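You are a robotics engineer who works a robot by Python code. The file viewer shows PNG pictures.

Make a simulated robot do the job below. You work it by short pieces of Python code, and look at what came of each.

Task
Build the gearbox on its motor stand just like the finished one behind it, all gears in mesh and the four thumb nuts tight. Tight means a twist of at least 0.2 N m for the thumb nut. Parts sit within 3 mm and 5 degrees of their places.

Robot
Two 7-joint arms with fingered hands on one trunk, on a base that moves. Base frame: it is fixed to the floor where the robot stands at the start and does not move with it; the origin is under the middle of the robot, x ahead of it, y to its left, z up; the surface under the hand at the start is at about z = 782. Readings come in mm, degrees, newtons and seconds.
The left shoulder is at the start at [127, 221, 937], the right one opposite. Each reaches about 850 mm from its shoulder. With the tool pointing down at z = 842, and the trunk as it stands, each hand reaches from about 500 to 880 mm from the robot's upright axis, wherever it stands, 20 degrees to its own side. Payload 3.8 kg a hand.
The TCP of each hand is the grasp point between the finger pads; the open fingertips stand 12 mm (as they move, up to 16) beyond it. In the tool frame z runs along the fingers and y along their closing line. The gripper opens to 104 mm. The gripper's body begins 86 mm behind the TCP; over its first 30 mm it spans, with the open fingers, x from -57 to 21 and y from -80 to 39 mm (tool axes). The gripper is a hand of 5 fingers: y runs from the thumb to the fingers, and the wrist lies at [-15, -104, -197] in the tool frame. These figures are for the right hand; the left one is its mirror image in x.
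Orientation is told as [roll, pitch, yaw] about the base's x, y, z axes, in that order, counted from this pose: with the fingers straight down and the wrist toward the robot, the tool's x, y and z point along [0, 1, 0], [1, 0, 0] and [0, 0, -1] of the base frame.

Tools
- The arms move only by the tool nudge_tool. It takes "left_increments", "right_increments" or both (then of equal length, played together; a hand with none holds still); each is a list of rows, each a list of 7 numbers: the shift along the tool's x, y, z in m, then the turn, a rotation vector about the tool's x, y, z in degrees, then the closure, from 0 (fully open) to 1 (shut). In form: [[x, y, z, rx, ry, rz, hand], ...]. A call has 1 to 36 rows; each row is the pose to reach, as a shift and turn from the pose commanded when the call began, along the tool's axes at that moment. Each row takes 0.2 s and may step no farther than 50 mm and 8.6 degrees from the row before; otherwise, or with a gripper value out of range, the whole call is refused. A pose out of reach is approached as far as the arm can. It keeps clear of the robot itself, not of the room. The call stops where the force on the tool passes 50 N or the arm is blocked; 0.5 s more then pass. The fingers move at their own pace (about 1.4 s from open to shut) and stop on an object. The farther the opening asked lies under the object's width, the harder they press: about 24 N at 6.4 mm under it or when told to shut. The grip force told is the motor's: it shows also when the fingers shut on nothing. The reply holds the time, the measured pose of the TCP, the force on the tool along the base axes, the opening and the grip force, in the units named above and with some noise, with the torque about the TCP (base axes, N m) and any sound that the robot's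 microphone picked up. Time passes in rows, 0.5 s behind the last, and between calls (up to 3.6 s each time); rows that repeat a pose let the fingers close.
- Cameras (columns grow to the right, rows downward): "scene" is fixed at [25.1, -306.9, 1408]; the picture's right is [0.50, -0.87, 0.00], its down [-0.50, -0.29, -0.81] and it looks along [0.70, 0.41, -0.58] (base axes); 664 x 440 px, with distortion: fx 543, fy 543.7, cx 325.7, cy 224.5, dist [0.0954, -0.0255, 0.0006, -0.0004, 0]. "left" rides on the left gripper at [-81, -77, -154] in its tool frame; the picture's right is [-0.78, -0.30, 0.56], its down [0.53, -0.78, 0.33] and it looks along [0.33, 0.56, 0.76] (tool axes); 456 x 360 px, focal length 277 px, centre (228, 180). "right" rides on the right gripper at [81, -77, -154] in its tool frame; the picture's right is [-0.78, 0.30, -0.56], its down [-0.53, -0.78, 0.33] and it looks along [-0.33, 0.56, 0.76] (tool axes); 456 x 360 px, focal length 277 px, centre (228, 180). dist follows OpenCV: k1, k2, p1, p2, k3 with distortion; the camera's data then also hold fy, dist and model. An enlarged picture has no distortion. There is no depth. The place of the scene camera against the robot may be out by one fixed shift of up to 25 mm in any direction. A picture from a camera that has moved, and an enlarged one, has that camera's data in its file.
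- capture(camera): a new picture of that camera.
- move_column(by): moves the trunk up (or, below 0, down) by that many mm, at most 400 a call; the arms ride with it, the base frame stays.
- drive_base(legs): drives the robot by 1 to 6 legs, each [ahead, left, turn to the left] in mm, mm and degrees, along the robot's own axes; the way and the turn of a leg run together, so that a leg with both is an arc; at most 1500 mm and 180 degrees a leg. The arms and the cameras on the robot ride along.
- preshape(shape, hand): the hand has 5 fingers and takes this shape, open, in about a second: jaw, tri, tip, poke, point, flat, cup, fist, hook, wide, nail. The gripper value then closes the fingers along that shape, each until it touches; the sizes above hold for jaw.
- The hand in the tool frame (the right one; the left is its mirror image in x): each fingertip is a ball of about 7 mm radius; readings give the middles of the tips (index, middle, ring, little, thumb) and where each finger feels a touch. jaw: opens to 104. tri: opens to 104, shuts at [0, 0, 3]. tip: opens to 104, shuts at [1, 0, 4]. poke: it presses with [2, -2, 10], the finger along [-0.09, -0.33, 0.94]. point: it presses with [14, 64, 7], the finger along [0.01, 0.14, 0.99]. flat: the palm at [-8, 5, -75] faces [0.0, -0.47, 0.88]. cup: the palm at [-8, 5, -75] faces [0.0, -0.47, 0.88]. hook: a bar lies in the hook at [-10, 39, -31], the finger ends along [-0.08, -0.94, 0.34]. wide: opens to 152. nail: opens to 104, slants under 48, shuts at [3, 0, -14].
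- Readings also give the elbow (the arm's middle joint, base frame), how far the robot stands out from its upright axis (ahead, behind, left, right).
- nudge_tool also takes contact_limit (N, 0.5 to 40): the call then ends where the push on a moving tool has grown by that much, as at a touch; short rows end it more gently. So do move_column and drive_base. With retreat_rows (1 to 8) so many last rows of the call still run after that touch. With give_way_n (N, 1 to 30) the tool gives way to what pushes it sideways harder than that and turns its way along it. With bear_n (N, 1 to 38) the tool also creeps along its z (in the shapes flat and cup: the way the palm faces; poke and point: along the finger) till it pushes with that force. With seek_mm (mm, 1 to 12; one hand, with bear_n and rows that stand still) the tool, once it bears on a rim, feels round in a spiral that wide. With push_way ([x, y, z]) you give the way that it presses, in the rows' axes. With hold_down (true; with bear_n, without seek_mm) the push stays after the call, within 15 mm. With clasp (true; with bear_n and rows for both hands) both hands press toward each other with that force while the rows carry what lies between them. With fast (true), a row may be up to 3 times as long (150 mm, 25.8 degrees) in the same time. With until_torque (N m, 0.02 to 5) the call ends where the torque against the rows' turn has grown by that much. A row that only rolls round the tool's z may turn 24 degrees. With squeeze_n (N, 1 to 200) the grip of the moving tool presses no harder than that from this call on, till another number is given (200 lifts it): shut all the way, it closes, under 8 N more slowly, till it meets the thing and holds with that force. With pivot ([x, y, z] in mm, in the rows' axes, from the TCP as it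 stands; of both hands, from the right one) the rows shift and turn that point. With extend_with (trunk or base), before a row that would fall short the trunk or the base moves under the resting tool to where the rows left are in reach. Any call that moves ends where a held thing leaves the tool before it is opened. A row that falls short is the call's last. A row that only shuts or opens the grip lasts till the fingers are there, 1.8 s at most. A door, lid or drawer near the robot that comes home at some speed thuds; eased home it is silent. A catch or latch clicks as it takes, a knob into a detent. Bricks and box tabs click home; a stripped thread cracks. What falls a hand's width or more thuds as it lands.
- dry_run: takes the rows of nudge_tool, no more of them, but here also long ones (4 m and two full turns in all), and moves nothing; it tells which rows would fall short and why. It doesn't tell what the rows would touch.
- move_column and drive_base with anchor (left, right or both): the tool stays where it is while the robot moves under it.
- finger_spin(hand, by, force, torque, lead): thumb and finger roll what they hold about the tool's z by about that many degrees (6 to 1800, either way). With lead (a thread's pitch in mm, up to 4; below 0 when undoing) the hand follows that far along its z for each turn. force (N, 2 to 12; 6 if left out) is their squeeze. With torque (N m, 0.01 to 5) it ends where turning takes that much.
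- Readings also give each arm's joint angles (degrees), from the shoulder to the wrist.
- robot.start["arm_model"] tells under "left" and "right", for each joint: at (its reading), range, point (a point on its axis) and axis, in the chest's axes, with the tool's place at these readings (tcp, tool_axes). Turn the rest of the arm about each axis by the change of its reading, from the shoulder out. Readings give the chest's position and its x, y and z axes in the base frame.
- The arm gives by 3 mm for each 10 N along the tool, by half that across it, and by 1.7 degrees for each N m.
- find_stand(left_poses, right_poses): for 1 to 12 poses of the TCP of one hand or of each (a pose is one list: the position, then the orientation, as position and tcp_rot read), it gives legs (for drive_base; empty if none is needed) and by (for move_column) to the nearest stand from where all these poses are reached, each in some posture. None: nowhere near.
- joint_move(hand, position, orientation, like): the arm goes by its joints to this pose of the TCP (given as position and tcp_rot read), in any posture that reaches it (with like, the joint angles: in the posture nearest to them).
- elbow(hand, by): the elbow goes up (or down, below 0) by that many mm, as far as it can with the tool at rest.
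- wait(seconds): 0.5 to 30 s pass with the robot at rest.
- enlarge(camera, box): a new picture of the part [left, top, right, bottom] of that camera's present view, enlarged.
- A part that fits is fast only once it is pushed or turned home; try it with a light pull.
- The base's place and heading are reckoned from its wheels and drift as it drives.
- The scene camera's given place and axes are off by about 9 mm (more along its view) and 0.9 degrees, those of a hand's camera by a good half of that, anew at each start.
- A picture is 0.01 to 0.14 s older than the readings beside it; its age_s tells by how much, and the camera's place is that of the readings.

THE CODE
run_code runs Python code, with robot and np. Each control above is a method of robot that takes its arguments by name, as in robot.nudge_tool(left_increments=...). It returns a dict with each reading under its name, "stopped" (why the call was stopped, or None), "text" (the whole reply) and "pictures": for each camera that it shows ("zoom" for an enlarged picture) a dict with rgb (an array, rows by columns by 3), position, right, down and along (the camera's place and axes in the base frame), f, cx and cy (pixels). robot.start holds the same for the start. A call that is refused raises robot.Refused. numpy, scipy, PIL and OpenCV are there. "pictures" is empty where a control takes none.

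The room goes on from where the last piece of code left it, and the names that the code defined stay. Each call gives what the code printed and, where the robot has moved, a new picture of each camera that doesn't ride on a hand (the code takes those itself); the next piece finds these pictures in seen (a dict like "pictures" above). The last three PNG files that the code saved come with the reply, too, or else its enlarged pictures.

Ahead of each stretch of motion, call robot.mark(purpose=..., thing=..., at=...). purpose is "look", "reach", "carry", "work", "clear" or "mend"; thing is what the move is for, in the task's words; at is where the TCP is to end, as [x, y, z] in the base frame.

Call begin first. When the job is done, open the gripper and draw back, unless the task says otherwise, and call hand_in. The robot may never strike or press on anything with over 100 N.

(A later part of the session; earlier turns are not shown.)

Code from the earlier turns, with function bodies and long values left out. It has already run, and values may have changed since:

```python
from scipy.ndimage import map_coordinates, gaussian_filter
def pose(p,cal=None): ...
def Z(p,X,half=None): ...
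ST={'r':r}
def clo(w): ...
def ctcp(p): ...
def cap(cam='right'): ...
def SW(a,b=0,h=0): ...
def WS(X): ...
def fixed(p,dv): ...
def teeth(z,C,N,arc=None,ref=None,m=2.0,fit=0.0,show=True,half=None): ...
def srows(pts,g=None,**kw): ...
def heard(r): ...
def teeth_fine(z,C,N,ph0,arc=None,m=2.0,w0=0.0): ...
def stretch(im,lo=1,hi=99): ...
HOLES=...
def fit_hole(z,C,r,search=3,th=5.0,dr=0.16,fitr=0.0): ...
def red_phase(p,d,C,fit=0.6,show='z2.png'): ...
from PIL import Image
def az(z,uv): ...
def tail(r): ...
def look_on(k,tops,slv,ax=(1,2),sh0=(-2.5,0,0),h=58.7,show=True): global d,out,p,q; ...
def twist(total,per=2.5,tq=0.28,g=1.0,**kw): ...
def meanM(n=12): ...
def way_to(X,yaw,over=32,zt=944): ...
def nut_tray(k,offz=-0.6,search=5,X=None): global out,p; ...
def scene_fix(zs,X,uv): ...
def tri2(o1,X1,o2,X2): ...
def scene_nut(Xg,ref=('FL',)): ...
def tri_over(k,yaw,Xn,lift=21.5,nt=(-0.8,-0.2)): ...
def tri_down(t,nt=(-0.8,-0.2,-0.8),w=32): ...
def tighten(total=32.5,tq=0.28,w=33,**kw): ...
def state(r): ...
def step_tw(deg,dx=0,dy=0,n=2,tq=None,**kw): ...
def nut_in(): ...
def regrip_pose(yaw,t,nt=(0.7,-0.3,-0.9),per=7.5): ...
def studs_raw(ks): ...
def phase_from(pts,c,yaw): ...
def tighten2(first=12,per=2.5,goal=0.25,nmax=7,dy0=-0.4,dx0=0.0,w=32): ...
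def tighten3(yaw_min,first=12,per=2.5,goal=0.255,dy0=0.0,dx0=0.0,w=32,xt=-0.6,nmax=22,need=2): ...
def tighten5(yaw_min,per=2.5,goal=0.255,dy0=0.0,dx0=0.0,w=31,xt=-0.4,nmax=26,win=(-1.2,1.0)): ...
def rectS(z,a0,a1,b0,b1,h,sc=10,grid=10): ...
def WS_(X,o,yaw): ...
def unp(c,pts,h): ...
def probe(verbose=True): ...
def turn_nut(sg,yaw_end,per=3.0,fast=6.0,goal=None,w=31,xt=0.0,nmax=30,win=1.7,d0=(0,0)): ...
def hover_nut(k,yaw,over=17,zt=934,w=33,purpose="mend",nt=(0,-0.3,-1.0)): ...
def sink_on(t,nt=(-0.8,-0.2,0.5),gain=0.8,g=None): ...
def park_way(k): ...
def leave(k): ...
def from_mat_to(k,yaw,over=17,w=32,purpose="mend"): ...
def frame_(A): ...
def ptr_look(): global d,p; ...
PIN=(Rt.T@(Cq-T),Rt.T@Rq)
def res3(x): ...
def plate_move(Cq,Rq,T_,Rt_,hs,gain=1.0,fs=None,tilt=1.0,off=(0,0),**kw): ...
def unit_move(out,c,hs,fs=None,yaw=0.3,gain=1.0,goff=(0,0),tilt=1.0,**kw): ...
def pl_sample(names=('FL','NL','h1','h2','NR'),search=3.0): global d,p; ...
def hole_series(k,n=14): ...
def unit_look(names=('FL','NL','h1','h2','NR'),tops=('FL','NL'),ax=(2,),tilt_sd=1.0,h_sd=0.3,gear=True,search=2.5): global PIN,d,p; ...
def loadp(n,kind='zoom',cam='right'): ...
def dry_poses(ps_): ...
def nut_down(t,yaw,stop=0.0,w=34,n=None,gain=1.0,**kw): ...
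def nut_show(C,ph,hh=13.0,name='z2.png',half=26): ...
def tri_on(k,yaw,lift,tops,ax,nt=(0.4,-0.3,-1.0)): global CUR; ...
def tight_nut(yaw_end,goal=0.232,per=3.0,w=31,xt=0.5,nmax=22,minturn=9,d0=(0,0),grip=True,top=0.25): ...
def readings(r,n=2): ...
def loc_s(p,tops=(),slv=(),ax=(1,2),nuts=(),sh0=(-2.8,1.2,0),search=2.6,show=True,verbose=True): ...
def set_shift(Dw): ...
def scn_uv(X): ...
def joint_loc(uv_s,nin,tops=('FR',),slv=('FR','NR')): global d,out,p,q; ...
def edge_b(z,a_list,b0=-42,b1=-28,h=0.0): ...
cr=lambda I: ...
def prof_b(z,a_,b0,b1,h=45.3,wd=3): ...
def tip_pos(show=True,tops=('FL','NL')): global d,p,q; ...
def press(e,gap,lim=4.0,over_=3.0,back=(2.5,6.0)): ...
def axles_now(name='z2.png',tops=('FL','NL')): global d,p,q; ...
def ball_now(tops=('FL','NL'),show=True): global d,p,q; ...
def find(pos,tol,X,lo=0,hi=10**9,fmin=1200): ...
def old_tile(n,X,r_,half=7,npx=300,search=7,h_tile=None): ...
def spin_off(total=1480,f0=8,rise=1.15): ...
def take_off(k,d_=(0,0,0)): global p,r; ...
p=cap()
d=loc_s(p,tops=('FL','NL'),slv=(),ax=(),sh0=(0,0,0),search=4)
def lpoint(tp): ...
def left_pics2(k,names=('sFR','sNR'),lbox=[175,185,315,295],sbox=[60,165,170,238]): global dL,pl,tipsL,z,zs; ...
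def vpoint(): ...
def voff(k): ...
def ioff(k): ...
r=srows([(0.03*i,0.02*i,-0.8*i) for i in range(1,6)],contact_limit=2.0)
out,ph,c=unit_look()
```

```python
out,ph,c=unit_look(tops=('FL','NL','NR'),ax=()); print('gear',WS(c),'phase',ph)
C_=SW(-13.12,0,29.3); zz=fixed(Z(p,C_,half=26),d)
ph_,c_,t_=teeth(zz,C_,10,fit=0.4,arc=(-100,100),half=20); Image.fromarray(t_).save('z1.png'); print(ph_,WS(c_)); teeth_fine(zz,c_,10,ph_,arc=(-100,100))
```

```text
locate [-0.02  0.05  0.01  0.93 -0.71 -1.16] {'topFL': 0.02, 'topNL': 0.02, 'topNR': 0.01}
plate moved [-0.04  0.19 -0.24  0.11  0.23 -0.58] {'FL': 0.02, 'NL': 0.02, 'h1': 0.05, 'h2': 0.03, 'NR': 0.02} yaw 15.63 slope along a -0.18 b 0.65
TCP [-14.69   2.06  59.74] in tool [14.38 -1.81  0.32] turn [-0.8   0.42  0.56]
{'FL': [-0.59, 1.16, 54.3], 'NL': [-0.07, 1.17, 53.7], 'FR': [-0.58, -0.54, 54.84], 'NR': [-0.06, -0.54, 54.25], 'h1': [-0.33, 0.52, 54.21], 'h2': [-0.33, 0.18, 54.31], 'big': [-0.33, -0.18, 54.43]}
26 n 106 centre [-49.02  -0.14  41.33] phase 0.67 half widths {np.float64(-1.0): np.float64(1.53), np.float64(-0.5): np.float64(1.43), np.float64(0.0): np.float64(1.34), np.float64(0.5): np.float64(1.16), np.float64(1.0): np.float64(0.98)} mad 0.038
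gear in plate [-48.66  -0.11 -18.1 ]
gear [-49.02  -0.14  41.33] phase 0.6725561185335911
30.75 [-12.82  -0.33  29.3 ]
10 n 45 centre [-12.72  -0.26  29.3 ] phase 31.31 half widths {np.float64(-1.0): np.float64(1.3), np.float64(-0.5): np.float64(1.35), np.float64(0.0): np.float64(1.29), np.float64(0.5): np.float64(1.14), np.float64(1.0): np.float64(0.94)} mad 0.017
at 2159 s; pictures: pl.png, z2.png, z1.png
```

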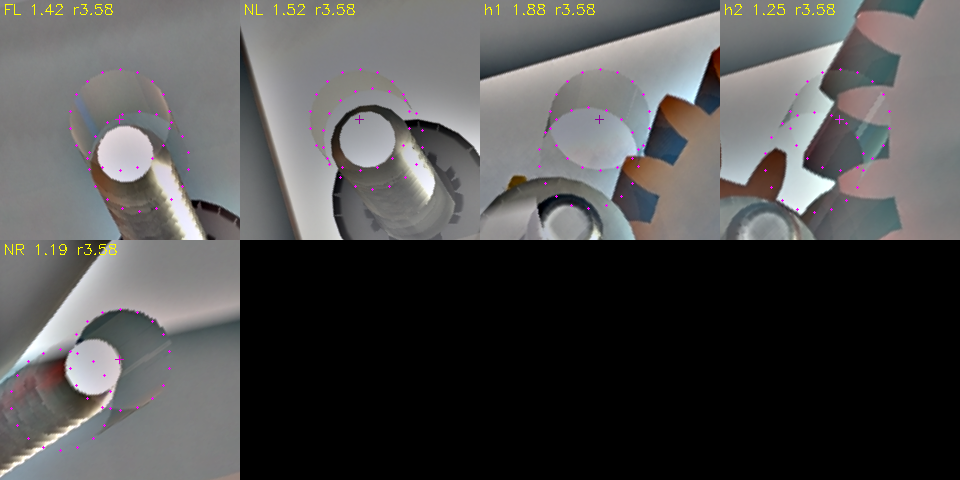

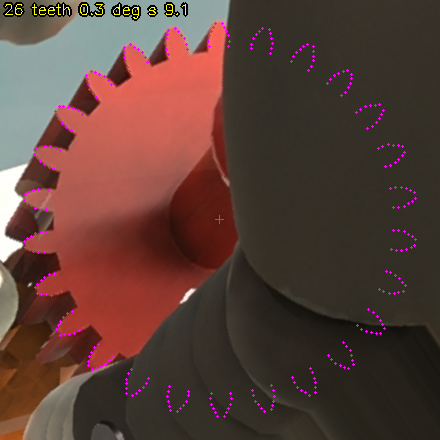

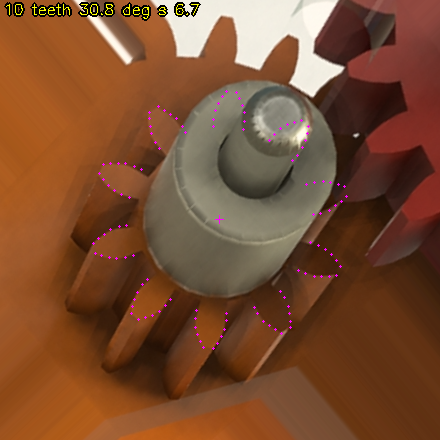

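```python
PIN0=PIN
r=unit_move(out,c,[53.7,53.0,52.3,51.7],fs=[0.3,0.6,0.9,1],yaw=0.1,gain=0.85,goff=(0.3,-0.1),tilt=0.0,contact_limit=2); heard(r); state(r)
out,ph,c=unit_look(tops=('FL','NL','NR'),ax=()); print('gear',WS(c),'phase',ph)
```

```text
fix [0.17 0.03 0.  ] [-0.    0.    0.57]
t 2160.5 P [491.3, 386.9, 901.1] rot [-0.6, 0.0, 15.7] F [0.2, 0.6, -0.9] M [-0.02, 0.0, 0.06] w 41.6 g 7.9 stop None ["right joints allow a turn about the tool's z of: [120.0, -180.0]"] {'right_touch': [[8.4, 23.2, 3.7], [-9.1, 23.2, 3.4], None, None, [1.7, -27.0, 3.5]], "right joints allow a turn about the tool's z of": [120.0, -180.0]}
[]
   yaw 15.7 Mz 0.06 F_tool [0.53 0.35 0.89] g 7.9 tips [[8.9, 27.8, 4.3], [-8.4, 26.5, 3.8], [0.6, -31.5, 4.4]] touch [[8.4, 23.2, 3.7], [-9.1, 23.2, 3.4], None, None, [1.7, -27.0, 3.5]]
locate [-0.02  0.05  0.02  1.12 -1.27  0.37] {'topFL': 0.03, 'topNL': 0.04, 'topNR': 0.01}
plate moved [ 0.35 -0.04 -1.43 -0.34  0.2   0.82] {'FL': 0.1, 'NL': 0.17, 'h1': 0.04, 'h2': 0.43, 'NR': 0.05} yaw 16.49 slope along a -0.41 b 0.37
TCP [-13.83   1.26  57.3 ] in tool [14.26 -1.48  1.76] turn [-0.52  0.15 -0.26]
{'FL': [0.51, -0.62, 49.98], 'NL': [0.24, -0.62, 49.64], 'FR': [0.51, 0.23, 51.18], 'NR': [0.25, 0.23, 50.85], 'h1': [0.38, -0.3, 50.27], 'h2': [0.38, -0.13, 50.51], 'big': [0.38, 0.05, 50.76]}
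26 n 96 centre [-50.12   0.18  37.66] phase 13.83 half widths {np.float64(-1.0): np.float64(1.55), np.float64(-0.5): np.float64(1.46), np.float64(0.0): np.float64(1.37), np.float64(0.5): np.float64(1.22), np.float64(1.0): np.float64(1.03)} mad 0.058
gear in plate [-50.41   0.04 -18.11]
gear [-50.12   0.18  37.66] phase 13.827702495898833
at 2161 s; pictures: scene, loc.png, pl.png, z2.png
```

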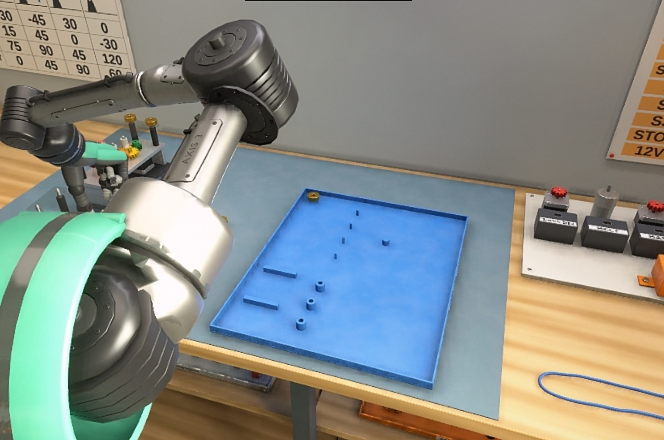

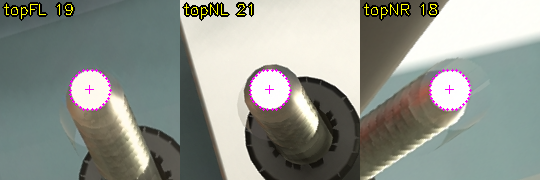

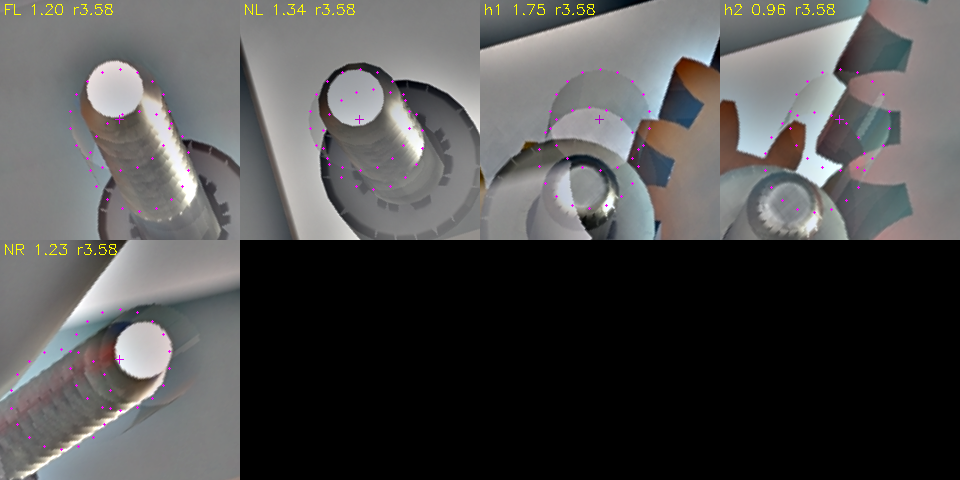

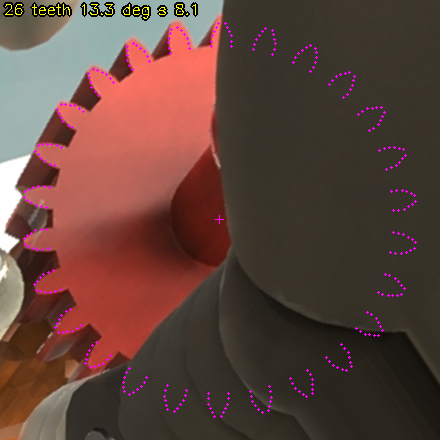

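```python
out,ph,c=unit_look(names=('h1','h2','FL','NL','NR'),tops=('FL','NL','NR'),ax=(),h_sd=0.03,tilt_sd=0.15,search=1.2); print('gear',WS(c),'phase',ph)
```

```text
locate [-0.02  0.05  0.02  1.12 -1.27  0.37] {'topFL': 0.03, 'topNL': 0.04, 'topNR': 0.01}
plate moved [ 0.03 -0.16 -0.01  0.57 -0.    1.08] {'h1': 0.53, 'h2': 0.2, 'FL': 0.55, 'NL': 0.01, 'NR': 0.07} yaw 16.75 slope along a 0.41 b 0.80
TCP [-13.81   1.24  57.18] in tool [14.22 -1.82  0.34] turn [-0.96  0.97 -0.51]
{'FL': [0.69, -1.35, 52.69], 'NL': [0.19, -1.35, 51.96], 'FR': [0.7, 0.29, 51.46], 'NR': [0.2, 0.3, 50.73], 'h1': [0.44, -0.73, 51.86], 'h2': [0.45, -0.4, 51.61], 'big': [0.45, -0.05, 51.35]}
26 n 97 centre [-49.69  -0.12  38.26] phase 13.74 half widths {np.float64(-1.0): np.float64(1.53), np.float64(-0.5): np.float64(1.44), np.float64(0.0): np.float64(1.36), np.float64(0.5): np.float64(1.21), np.float64(1.0): np.float64(1.0)} mad 0.051
gear in plate [-50.24  -0.26 -18.09]
gear [-49.69  -0.12  38.26] phase 13.73807909001772
at 2161 s; pictures: loc.png, pl.png, z2.png
```

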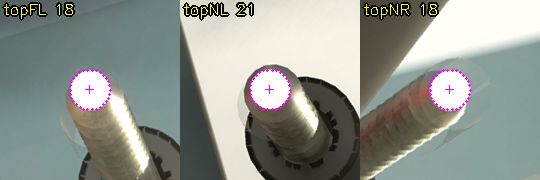

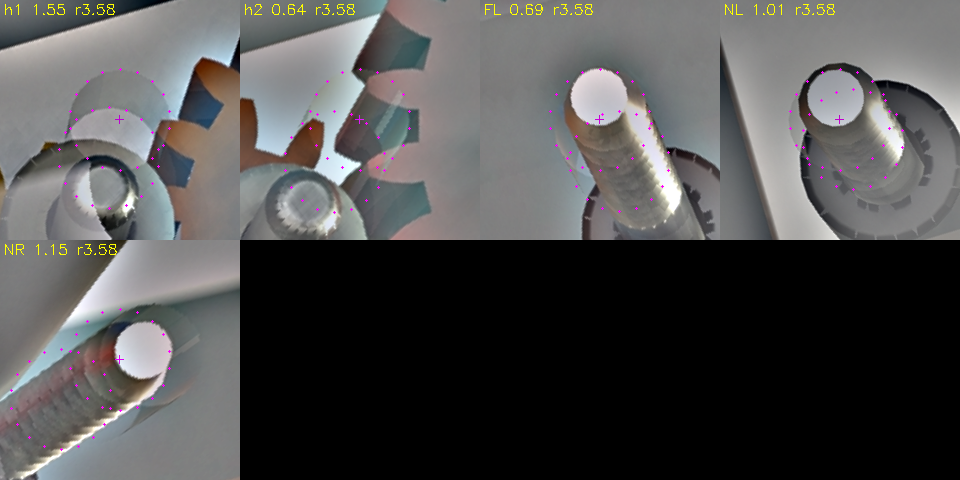

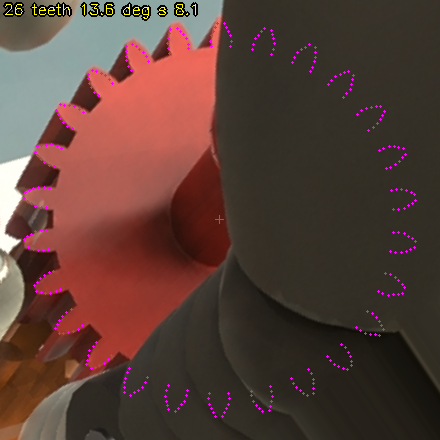

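```python
def plate_edges(ht,show='z1.png'):
    zC=fixed(Z(p,SW(45,0,ht),half=62),d)
    R_=rectS(zC,-25,100,-40,40,ht,sc=10,grid=10); Image.fromarray(np.ascontiguousarray(stretch(R_[::-1,::-1])) if False else R_).save(show)
    for nm,b0,b1,al in (('far',21,29,(60,45,30,15,0)),('near',-29,-21,(60,50,40,30,20))):
        o=[]
        for a_ in al:
            g=np.diff(prof_b(zC,a_,b0,b1,h=ht)); i=abs(g).argmax(); o.append((a_,round(b0+(i+0.5)/10,2),round(g[i],2)))
        print(nm,o)
plate_edges(57.0)
for k in ('h1','h2'):
    (a_,b_),r_=HOLES[k]; X=SW(a_,b_,57.0); zq=fixed(Z(p,X),d); Cf,rr,q_,sh=fit_hole(zq,X,r_,search=1.6,fitr=0.0); print(k,WS(Cf)-[a_,b_,0],q_)
```

```text
far [(60, np.float64(23.35), np.float64(3.19)), (45, np.float64(23.55), np.float64(3.79)), (30, np.float64(23.75), np.float64(3.97)), (15, np.float64(23.95), np.float64(3.98)), (0, np.float64(21.05), np.float64(0.0))]
near [(60, np.float64(-26.15), np.float64(-4.83)), (50, np.float64(-27.65), np.float64(-3.64)), (40, np.float64(-28.45), np.float64(3.32)), (30, np.float64(-22.85), np.float64(2.71)), (20, np.float64(-28.95), np.float64(0.0))]
h1 [ 0.97 -1.16 57.  ] 1.7631795
h2 [ 0.74 -0.74 57.  ] 1.0448496
at 2161 s; pictures: z1.png
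```

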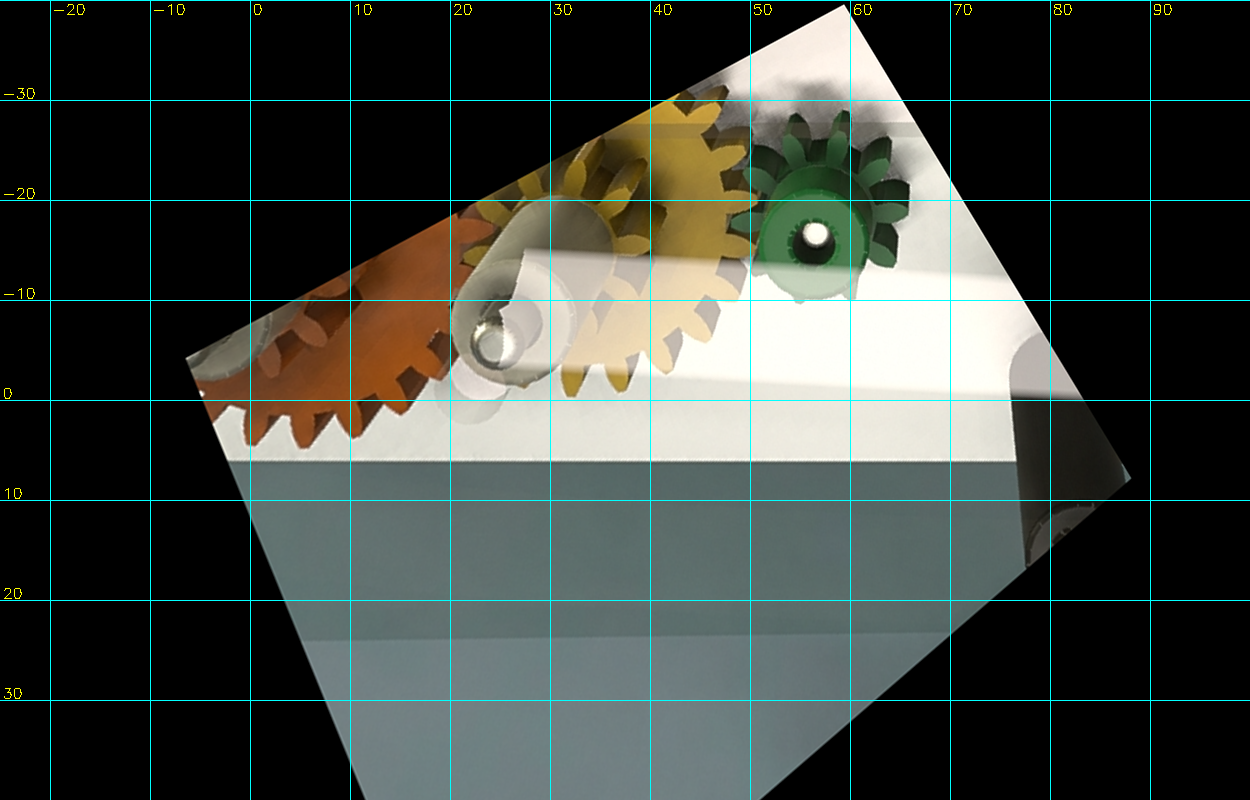

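```python
r=srows([(-0.08*i,0.06*i,-0.7*i) for i in range(1,7)],contact_limit=2.0); heard(r); state(r)
def unit_look2(tops=('FL','NL','NR')):
    global p,d
    p=cap(); d=loc_s(p,tops=tops,slv=(),ax=(),sh0=(0,0,0),search=3.5); T,Rt=ctcp(fixed(p,d)); B=WS(T); print('TCP',B)
    ht=B[2]-0.6
    for k,dh in (('h1',-0.5),('h2',0)):
        (a_,b_),r_=HOLES[k]; X=SW(a_,b_,ht+dh); zq=fixed(Z(p,X),d); Cf,rr,q_,sh=fit_hole(zq,X,r_,search=1.6,fitr=0.0); print(k,WS(Cf)-[a_,b_,0],q_)
    plate_edges(ht-0.6)
    for hg in (ht+0.5-18.1,37.3):
        ph,c=red_phase(p,d,SW(-49.12,0,hg),fit=0.8,show='z2.png' if hg!=37.3 else 'z3.png')
    return ht
ht=unit_look2()
```

```text
t 2162.3 P [493.0, 387.4, 898.2] rot [-0.5, -0.1, 15.6] F [-0.2, -1.3, -0.3] M [0.03, 0.0, 0.04] w 41.6 g 7.9 stop None ["right joints allow a turn about the tool's z of: [120.0, -180.0]"] {'right_touch': [[8.6, 22.7, 4.2], [-8.7, 23.2, 3.8], None, None, [1.1, -26.9, 4.0]], "right joints allow a turn about the tool's z of": [120.0, -180.0]}
[]
   yaw 15.6 Mz 0.04 F_tool [-1.2  -0.54  0.31] g 7.9 tips [[8.9, 27.8, 4.3], [-8.4, 26.5, 3.8], [0.6, -31.5, 4.4]] touch [[8.6, 22.7, 4.2], [-8.7, 23.2, 3.8], None, None, [1.1, -26.9, 4.0]]
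locate [-0.01  0.02 -0.07 -0.14 -1.29  0.54] {'topFL': 0.04, 'topNL': 0.03, 'topNR': 0.01}
TCP [-14.32   2.01  53.52]
h1 [-0.31  0.7  52.42] 1.3223963
h2 [-0.28  0.08 52.92] 0.65773106
far [(60, np.float64(26.35), np.float64(3.7)), (45, np.float64(26.25), np.float64(4.24)), (30, np.float64(26.15), np.float64(4.27)), (15, np.float64(26.05), np.float64(4.32)), (0, np.float64(21.05), np.float64(0.0))]
near [(60, np.float64(-27.55), np.float64(-6.41)), (50, np.float64(-25.95), np.float64(-7.29)), (40, np.float64(-28.15), np.float64(5.63)), (30, np.float64(-22.45), np.float64(3.26)), (20, np.float64(-28.95), np.float64(0.0))]
26 n 107 centre [-48.91   0.15  35.32] phase 1.82 half widths {np.float64(-1.0): np.float64(1.51), np.float64(-0.5): np.float64(1.4), np.float64(0.0): np.float64(1.32), np.float64(0.5): np.float64(1.14), np.float64(1.0): np.float64(0.93)} mad 0.034
26 n 98 centre [-47.65  -0.84  37.3 ] phase 1.66 half widths {np.float64(-1.0): np.float64(1.51), np.float64(-0.5): np.float64(1.42), np.float64(0.0): np.float64(1.33), np.float64(0.5): np.float64(1.17), np.float64(1.0): np.float64(0.96)} mad 0.046
at 2162 s; pictures: scene, z1.png, z2.png, z3.png
```

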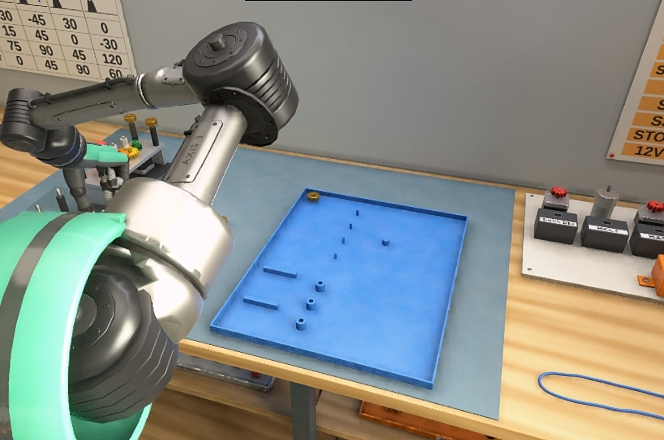

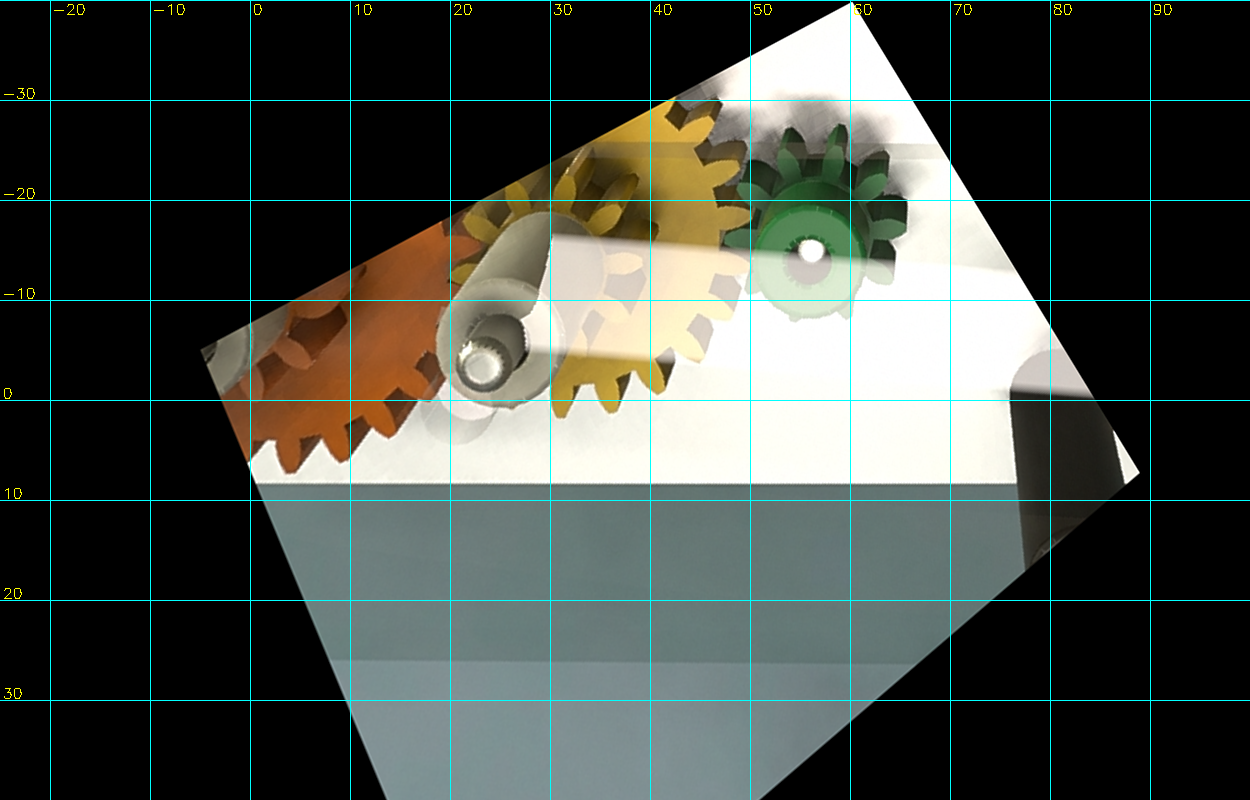

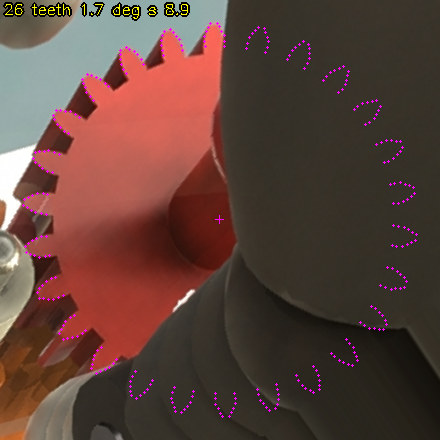

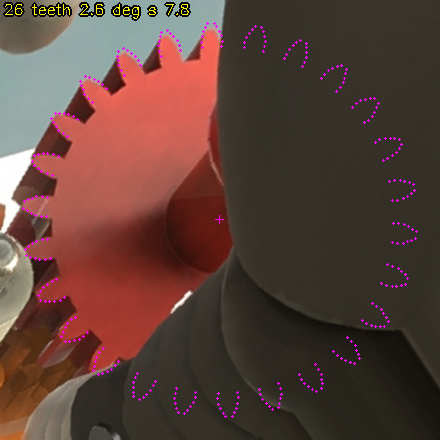

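```python
def plate_wid(ht,al=(62,56,50,44)):
    zC=fixed(Z(p,SW(45,0,ht),half=62),d); o=pose(zC)[1]; ob=WS(o); res=[]
    for a_ in al:
        g=np.diff(prof_b(zC,a_,21,29,h=ht)); bf=21+(g.argmax()+0.5)/10
        g=np.diff(prof_b(zC,a_,-29,-21,h=ht)); bn=-29+(g.argmax()+0.5)/10
        s=50/(bf-bn); h_=ob[2]-(ob[2]-ht)*s; res.append((a_,round(bf,2),round(bn,2),'h %.1f'%h_,'mid %.2f'%(ob[1]+((bf+bn)/2-ob[1])*s)))
    for x in res: print(x)
r=srows([(0,-0.02*i,-0.65*i) for i in range(1,7)],contact_limit=2.0); heard(r); state(r)
ht=unit_look2(); plate_wid(ht)
```

```text
t 2163.8 P [491.9, 387.2, 893.1] rot [-0.6, -0.1, 16.1] F [0.4, 0.5, -0.9] M [0.0, 0.01, -0.03] w 41.6 g 8.0 stop None ["right joints allow a turn about the tool's z of: [120.0, -180.0]"] {'right_touch': [[9.0, 23.1, 4.4], [-8.1, 23.4, 4.6], None, None, [0.4, -27.4, 3.2]], "right joints allow a turn about the tool's z of": [120.0, -180.0]}
[]
   yaw 16.1 Mz -0.03 F_tool [0.38 0.52 0.9 ] g 8.0 tips [[8.9, 27.8, 4.3], [-8.6, 27.8, 3.8], [0.4, -31.5, 4.2]] touch [[9.0, 23.1, 4.4], [-8.1, 23.4, 4.6], None, None, [0.4, -27.4, 3.2]]
locate [ 0.01 -0.01  0.08 -0.16 -1.56  0.68] {'topFL': 0.01, 'topNL': 0.02, 'topNR': 0.01}
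TCP [-14.12   1.17  49.1 ]
h1 [-0.25 -0.02 48.  ] 0.9004803
h2 [-0.05 -0.35 48.5 ] 0.5885353
far [(60, np.float64(25.55), np.float64(3.78)), (45, np.float64(25.45), np.float64(4.01)), (30, np.float64(25.35), np.float64(4.18)), (15, np.float64(25.25), np.float64(4.33)), (0, np.float64(21.05), np.float64(0.0))]
near [(60, np.float64(-26.75), np.float64(-10.95)), (50, np.float64(-26.65), np.float64(-10.68)), (40, np.float64(-27.35), np.float64(3.78)), (30, np.float64(-24.25), np.float64(2.61)), (20, np.float64(-28.95), np.float64(0.0))]
26 n 89 centre [-48.76  -0.07  30.9 ] phase 2.29 half widths {np.float64(-1.0): np.float64(1.47), np.float64(-0.5): np.float64(1.39), np.float64(0.0): np.float64(1.25), np.float64(0.5): np.float64(1.06), np.float64(1.0): np.float64(0.88)} mad 0.031
26 n 28 centre [-47.81  -0.5   37.3 ] phase 11.36 half widths {np.float64(-1.0): np.float64(1.49), np.float64(-0.5): np.float64(1.52), np.float64(0.0): np.float64(1.41), np.float64(0.5): np.float64(1.03), np.float64(1.0): np.float64(0.74)} mad 0.096
(62, np.float64(25.15), np.float64(-21.85), 'h 38.7', 'mid 6.66')
(56, np.float64(25.15), np.float64(-24.75), 'h 48.2', 'mid 0.35')
(50, np.float64(25.15), np.float64(-24.25), 'h 46.6', 'mid 1.39')
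(44, np.float64(25.05), np.float64(-27.45), 'h 55.8', 'mid -4.80')
at 2164 s; pictures: scene, z1.png, z2.png, z3.png
```

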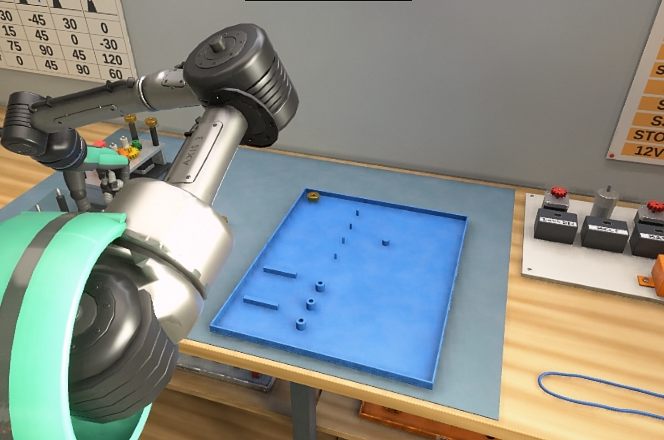

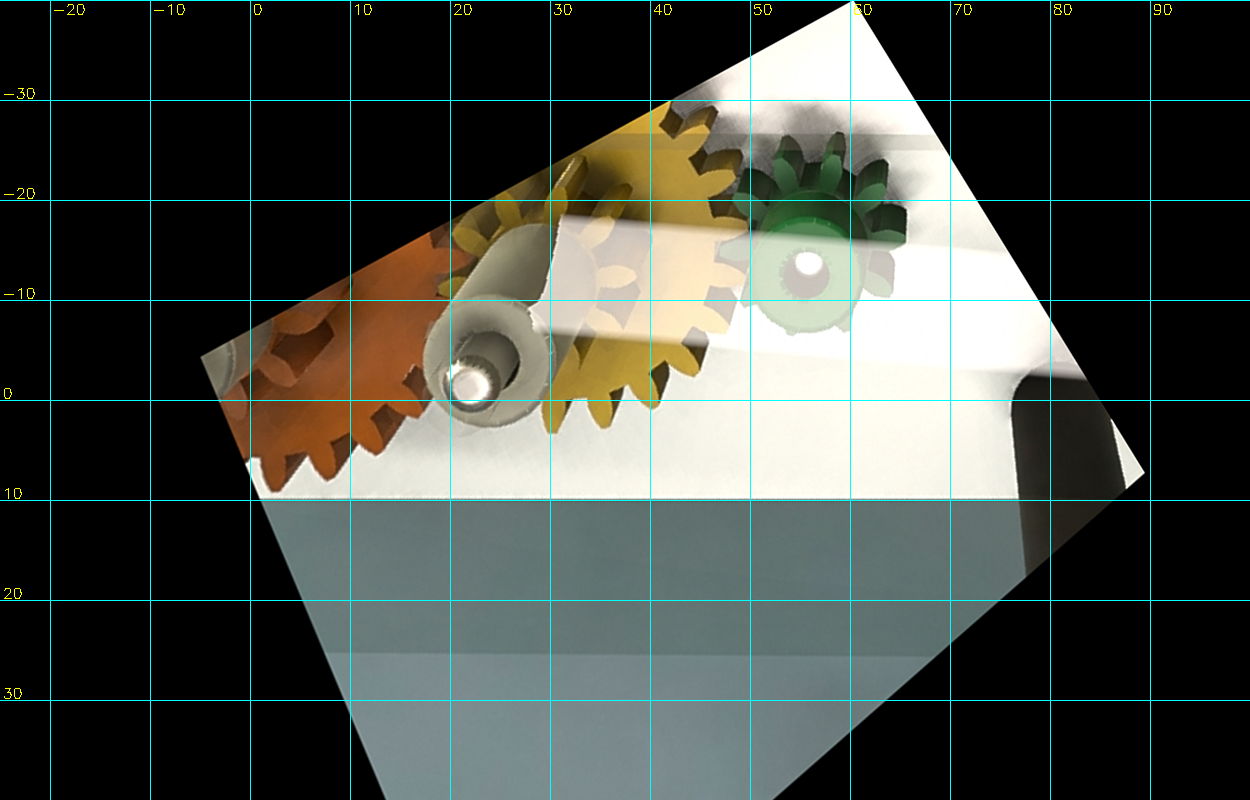

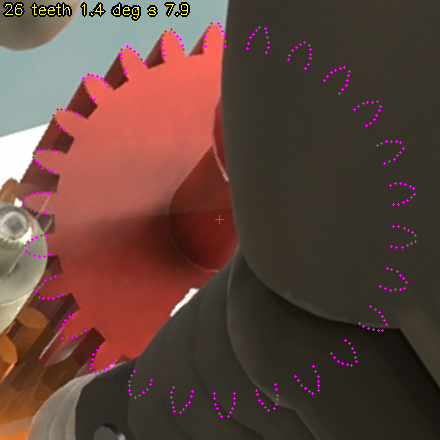

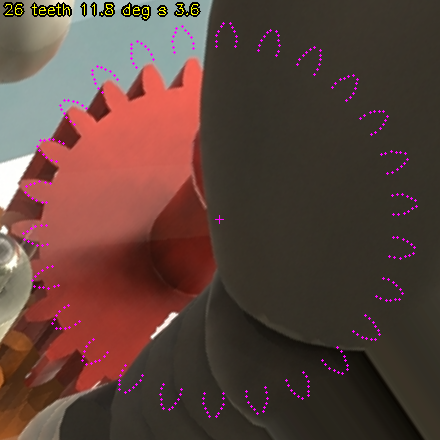

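```python
r=srows([(0,0.01*i,-0.5*i) for i in range(1,11)],contact_limit=2.0); heard(r); state(r)
p=cap(); d=loc_s(p,tops=('FL','NL','NR'),slv=(),ax=(),sh0=(0,0,0),search=3.5); print('TCP',WS(ctcp(fixed(p,d))[0]))
plate_edges(45.3); axles_now(tops=('FL','NL','NR'))
```

```text
t 2166.2 P [492.7, 386.4, 889.2] rot [-0.5, 0.0, 16.1] F [0.0, 0.0, 0.5] M [0.0, 0.02, 0.02] w 42.4 g 8.0 stop None ["right joints allow a turn about the tool's z of: [120.0, -180.0]"] {'right_touch': [[8.7, 22.9, 4.0], [-9.4, 22.9, 4.6], None, None, [1.1, -27.3, 2.7]], "right joints allow a turn about the tool's z of": [120.0, -180.0]}
[]
   yaw 16.1 Mz 0.02 F_tool [-0.   0.  -0.5] g 8.0 tips [[8.9, 27.8, 4.3], [-8.6, 27.8, 3.8], [0.9, -30.7, 2.5]] touch [[8.7, 22.9, 4.0], [-9.4, 22.9, 4.6], None, None, [1.1, -27.3, 2.7]]
locate [-0.08  0.07  0.03  0.76 -2.24 -0.45] {'topFL': 0.04, 'topNL': 0.05, 'topNR': 0.02}
TCP [-15.11   1.76  45.11]
far [(60, np.float64(25.45), np.float64(3.62)), (45, np.float64(25.35), np.float64(3.73)), (30, np.float64(25.25), np.float64(3.97)), (15, np.float64(25.15), np.float64(4.28)), (0, np.float64(21.05), np.float64(0.0))]
near [(60, np.float64(-26.15), np.float64(-11.73)), (50, np.float64(-26.15), np.float64(-10.38)), (40, np.float64(-28.75), np.float64(3.44)), (30, np.float64(-23.45), np.float64(2.09)), (20, np.float64(-28.95), np.float64(0.0))]
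locate [-0.08  0.07  0.03  0.76 -2.24 -0.45] {'topFL': 0.04, 'topNL': 0.05, 'topNR': 0.02}
TCP [-15.11   1.76  45.11]
ax1 [ 0.44 -0.11 -0.  ] 16.027184
ax2 [-0.31 -1.07 -0.  ] 8.018507
plate far edge [(60, np.float64(25.45)), (45, np.float64(25.35)), (30, np.float64(25.25)), (15, np.float64(25.15)), (0, np.float64(25.05))]
stand edge [   nan -38.11 -38.13 -38.15 -38.16]
at 2166 s; pictures: scene, loc.png, z1.png, z2.png
```

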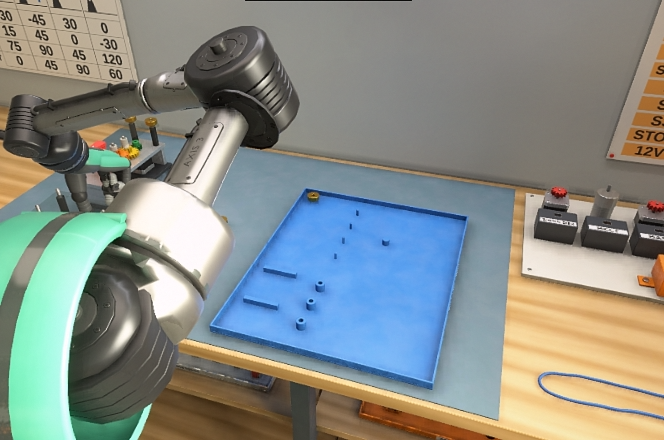

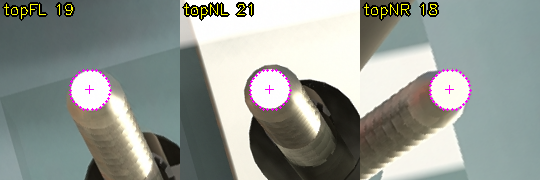

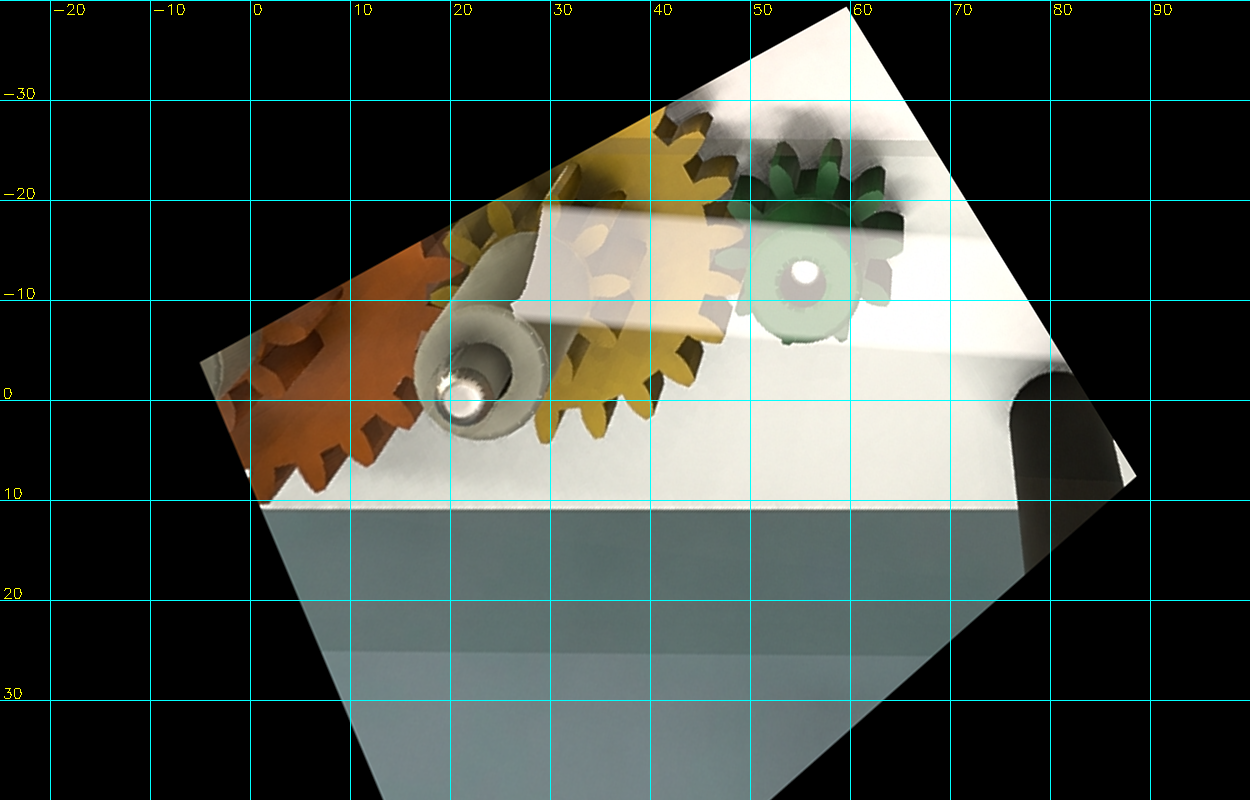

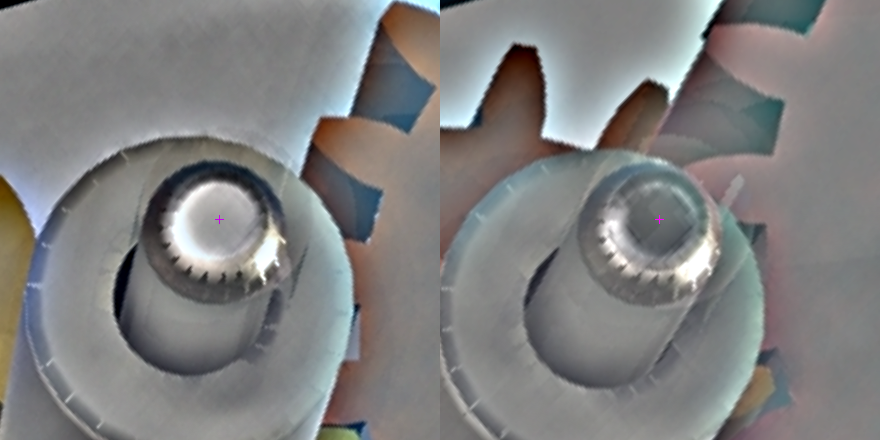

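```python
def prof_a(z,b_,a0,a1,h=45.3,wd=3):
    R_=rectS(z,a0,a1,b_-wd,b_+wd,h,sc=10,grid=0).astype(float).mean((0,2)); return gaussian_filter(R_,1.5)
zE=fixed(Z(p,SW(85,0,45.3),half=48),d)
R1=rectS(zE,60,110,-42,42,45.3,sc=10,grid=10); R2=np.ascontiguousarray(stretch(rectS(zE,60,110,-42,42,45.3,sc=10,grid=0)))
Image.fromarray(np.hstack([R1,R2])).save('z1.png')
for b_ in (-10,0,10,33):
    g=np.diff(prof_a(zE,b_,90,104)); i=abs(g).argmax(); print(b_,90+(i+0.5)/10,g[i])
for k in ('h1','h2'):
    (a_,b_),r_=HOLES[k]; X=SW(a_,b_,45.3); zq=fixed(Z(p,X),d); Cf,rr,q_,sh=fit_hole(zq,X,r_,search=1.2,fitr=0.0); print(k,WS(Cf)-[a_,b_,0],q_)
print(HOLES)
```

```text
-10 96.75 -28.73809111807745
0 92.75 -31.684048739644567
10 92.75 -19.933238930205903
33 91.95 -1.6866665541683084
h1 [-0.22  0.09 45.3 ] 0.5035832
h2 [-0.24 -0.14 45.3 ] 0.44061255
{'FL': ((85, 26), 3.58), 'NL': ((85, -26), 3.58), 'FR': ((-85, 26), 3.58), 'NR': ((-85, -26), 3.58), 'h1': ((20.83, 0), 3.58), 'h2': ((-13.17, 0), 3.58), 'big': ((-49.17, 0), 8.15)}
at 2166 s; pictures: z1.png
```

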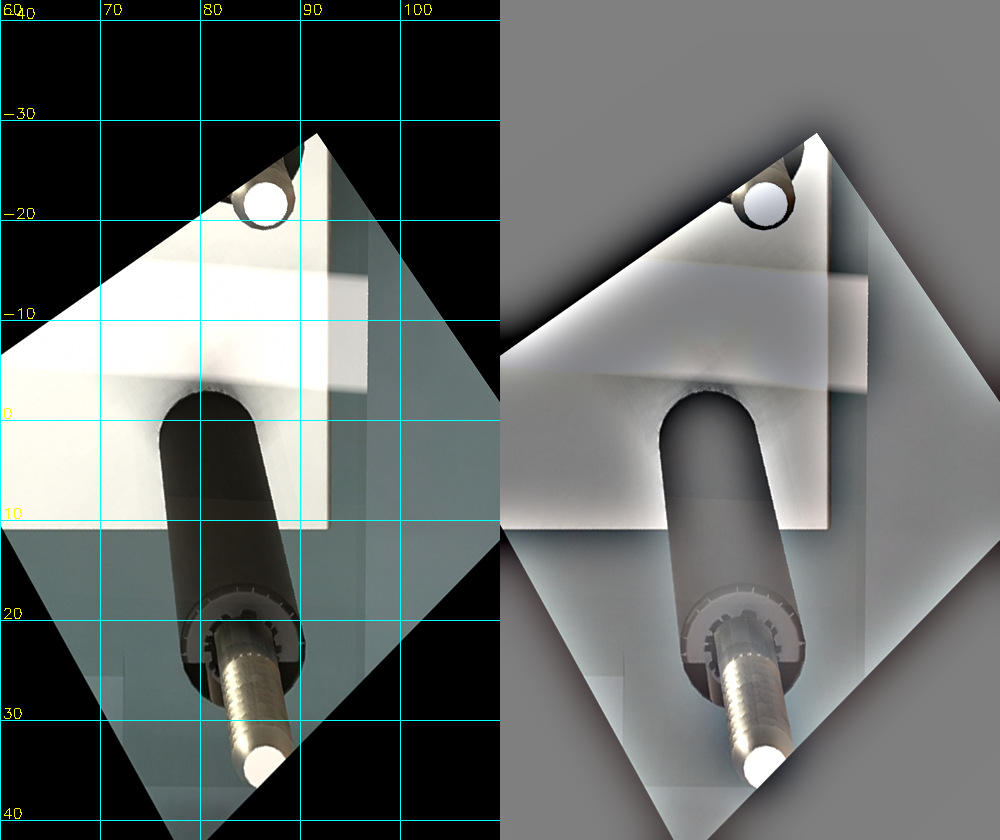

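```python
robot.mark(purpose='clear',thing='top plate',at=[float(v) for v in SW(-15,1.5,95)])
r=srows([(0,0,0)]*2,g=clo(62)); heard(r); state(r)
axles_now(tops=('FL','NL','NR'))
zE=fixed(Z(p,SW(85,0,45.3),half=48),d)
for b_ in (-10,20):
    g=np.diff(prof_a(zE,b_,94.5,100)); i=abs(g).argmax(); print(b_,94.5+(i+0.5)/10,g[i])
```

```text
t 2167.8 P [491.7, 385.9, 890.2] rot [-0.5, 0.1, 16.0] F [-0.2, 1.0, 0.7] M [0.0, -0.01, 0.03] w 62.8 g 0.1 stop None ["right joints allow a turn about the tool's z of: [120.0, -180.0]"] {'right_mean force': [-0.05, 0.13, 0.16], "right joints allow a turn about the tool's z of": [120.0, -180.0]}
['right_mean force: [-0.05, 0.13, 0.16]']
   yaw 16.0 Mz 0.03 F_tool [ 1.01  0.08 -0.71] g 0.1 tips [[9.0, 37.6, 4.2], [-9.4, 38.2, 3.4], [0.6, -39.0, 2.9]] touch None
locate [-0.01  0.03  0.02  0.56 -1.39  0.77] {'topFL': 0.02, 'topNL': 0.03, 'topNR': 0.01}
TCP [-15.01   2.02  44.46]
ax1 [ 0.42 -0.16 -0.  ] 15.99156
ax2 [ 0.73 -0.33 -0.  ] 8.417913
plate far edge [(60, np.float64(25.45)), (45, np.float64(25.35)), (30, np.float64(25.15)), (15, np.float64(25.05)), (0, np.float64(24.95))]
stand edge [   nan -38.19 -38.21 -38.24 -38.26]
-10 96.75 -28.395225951190127
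20 96.45 4.159053839739187
at 2168 s; pictures: scene, z2.png
```

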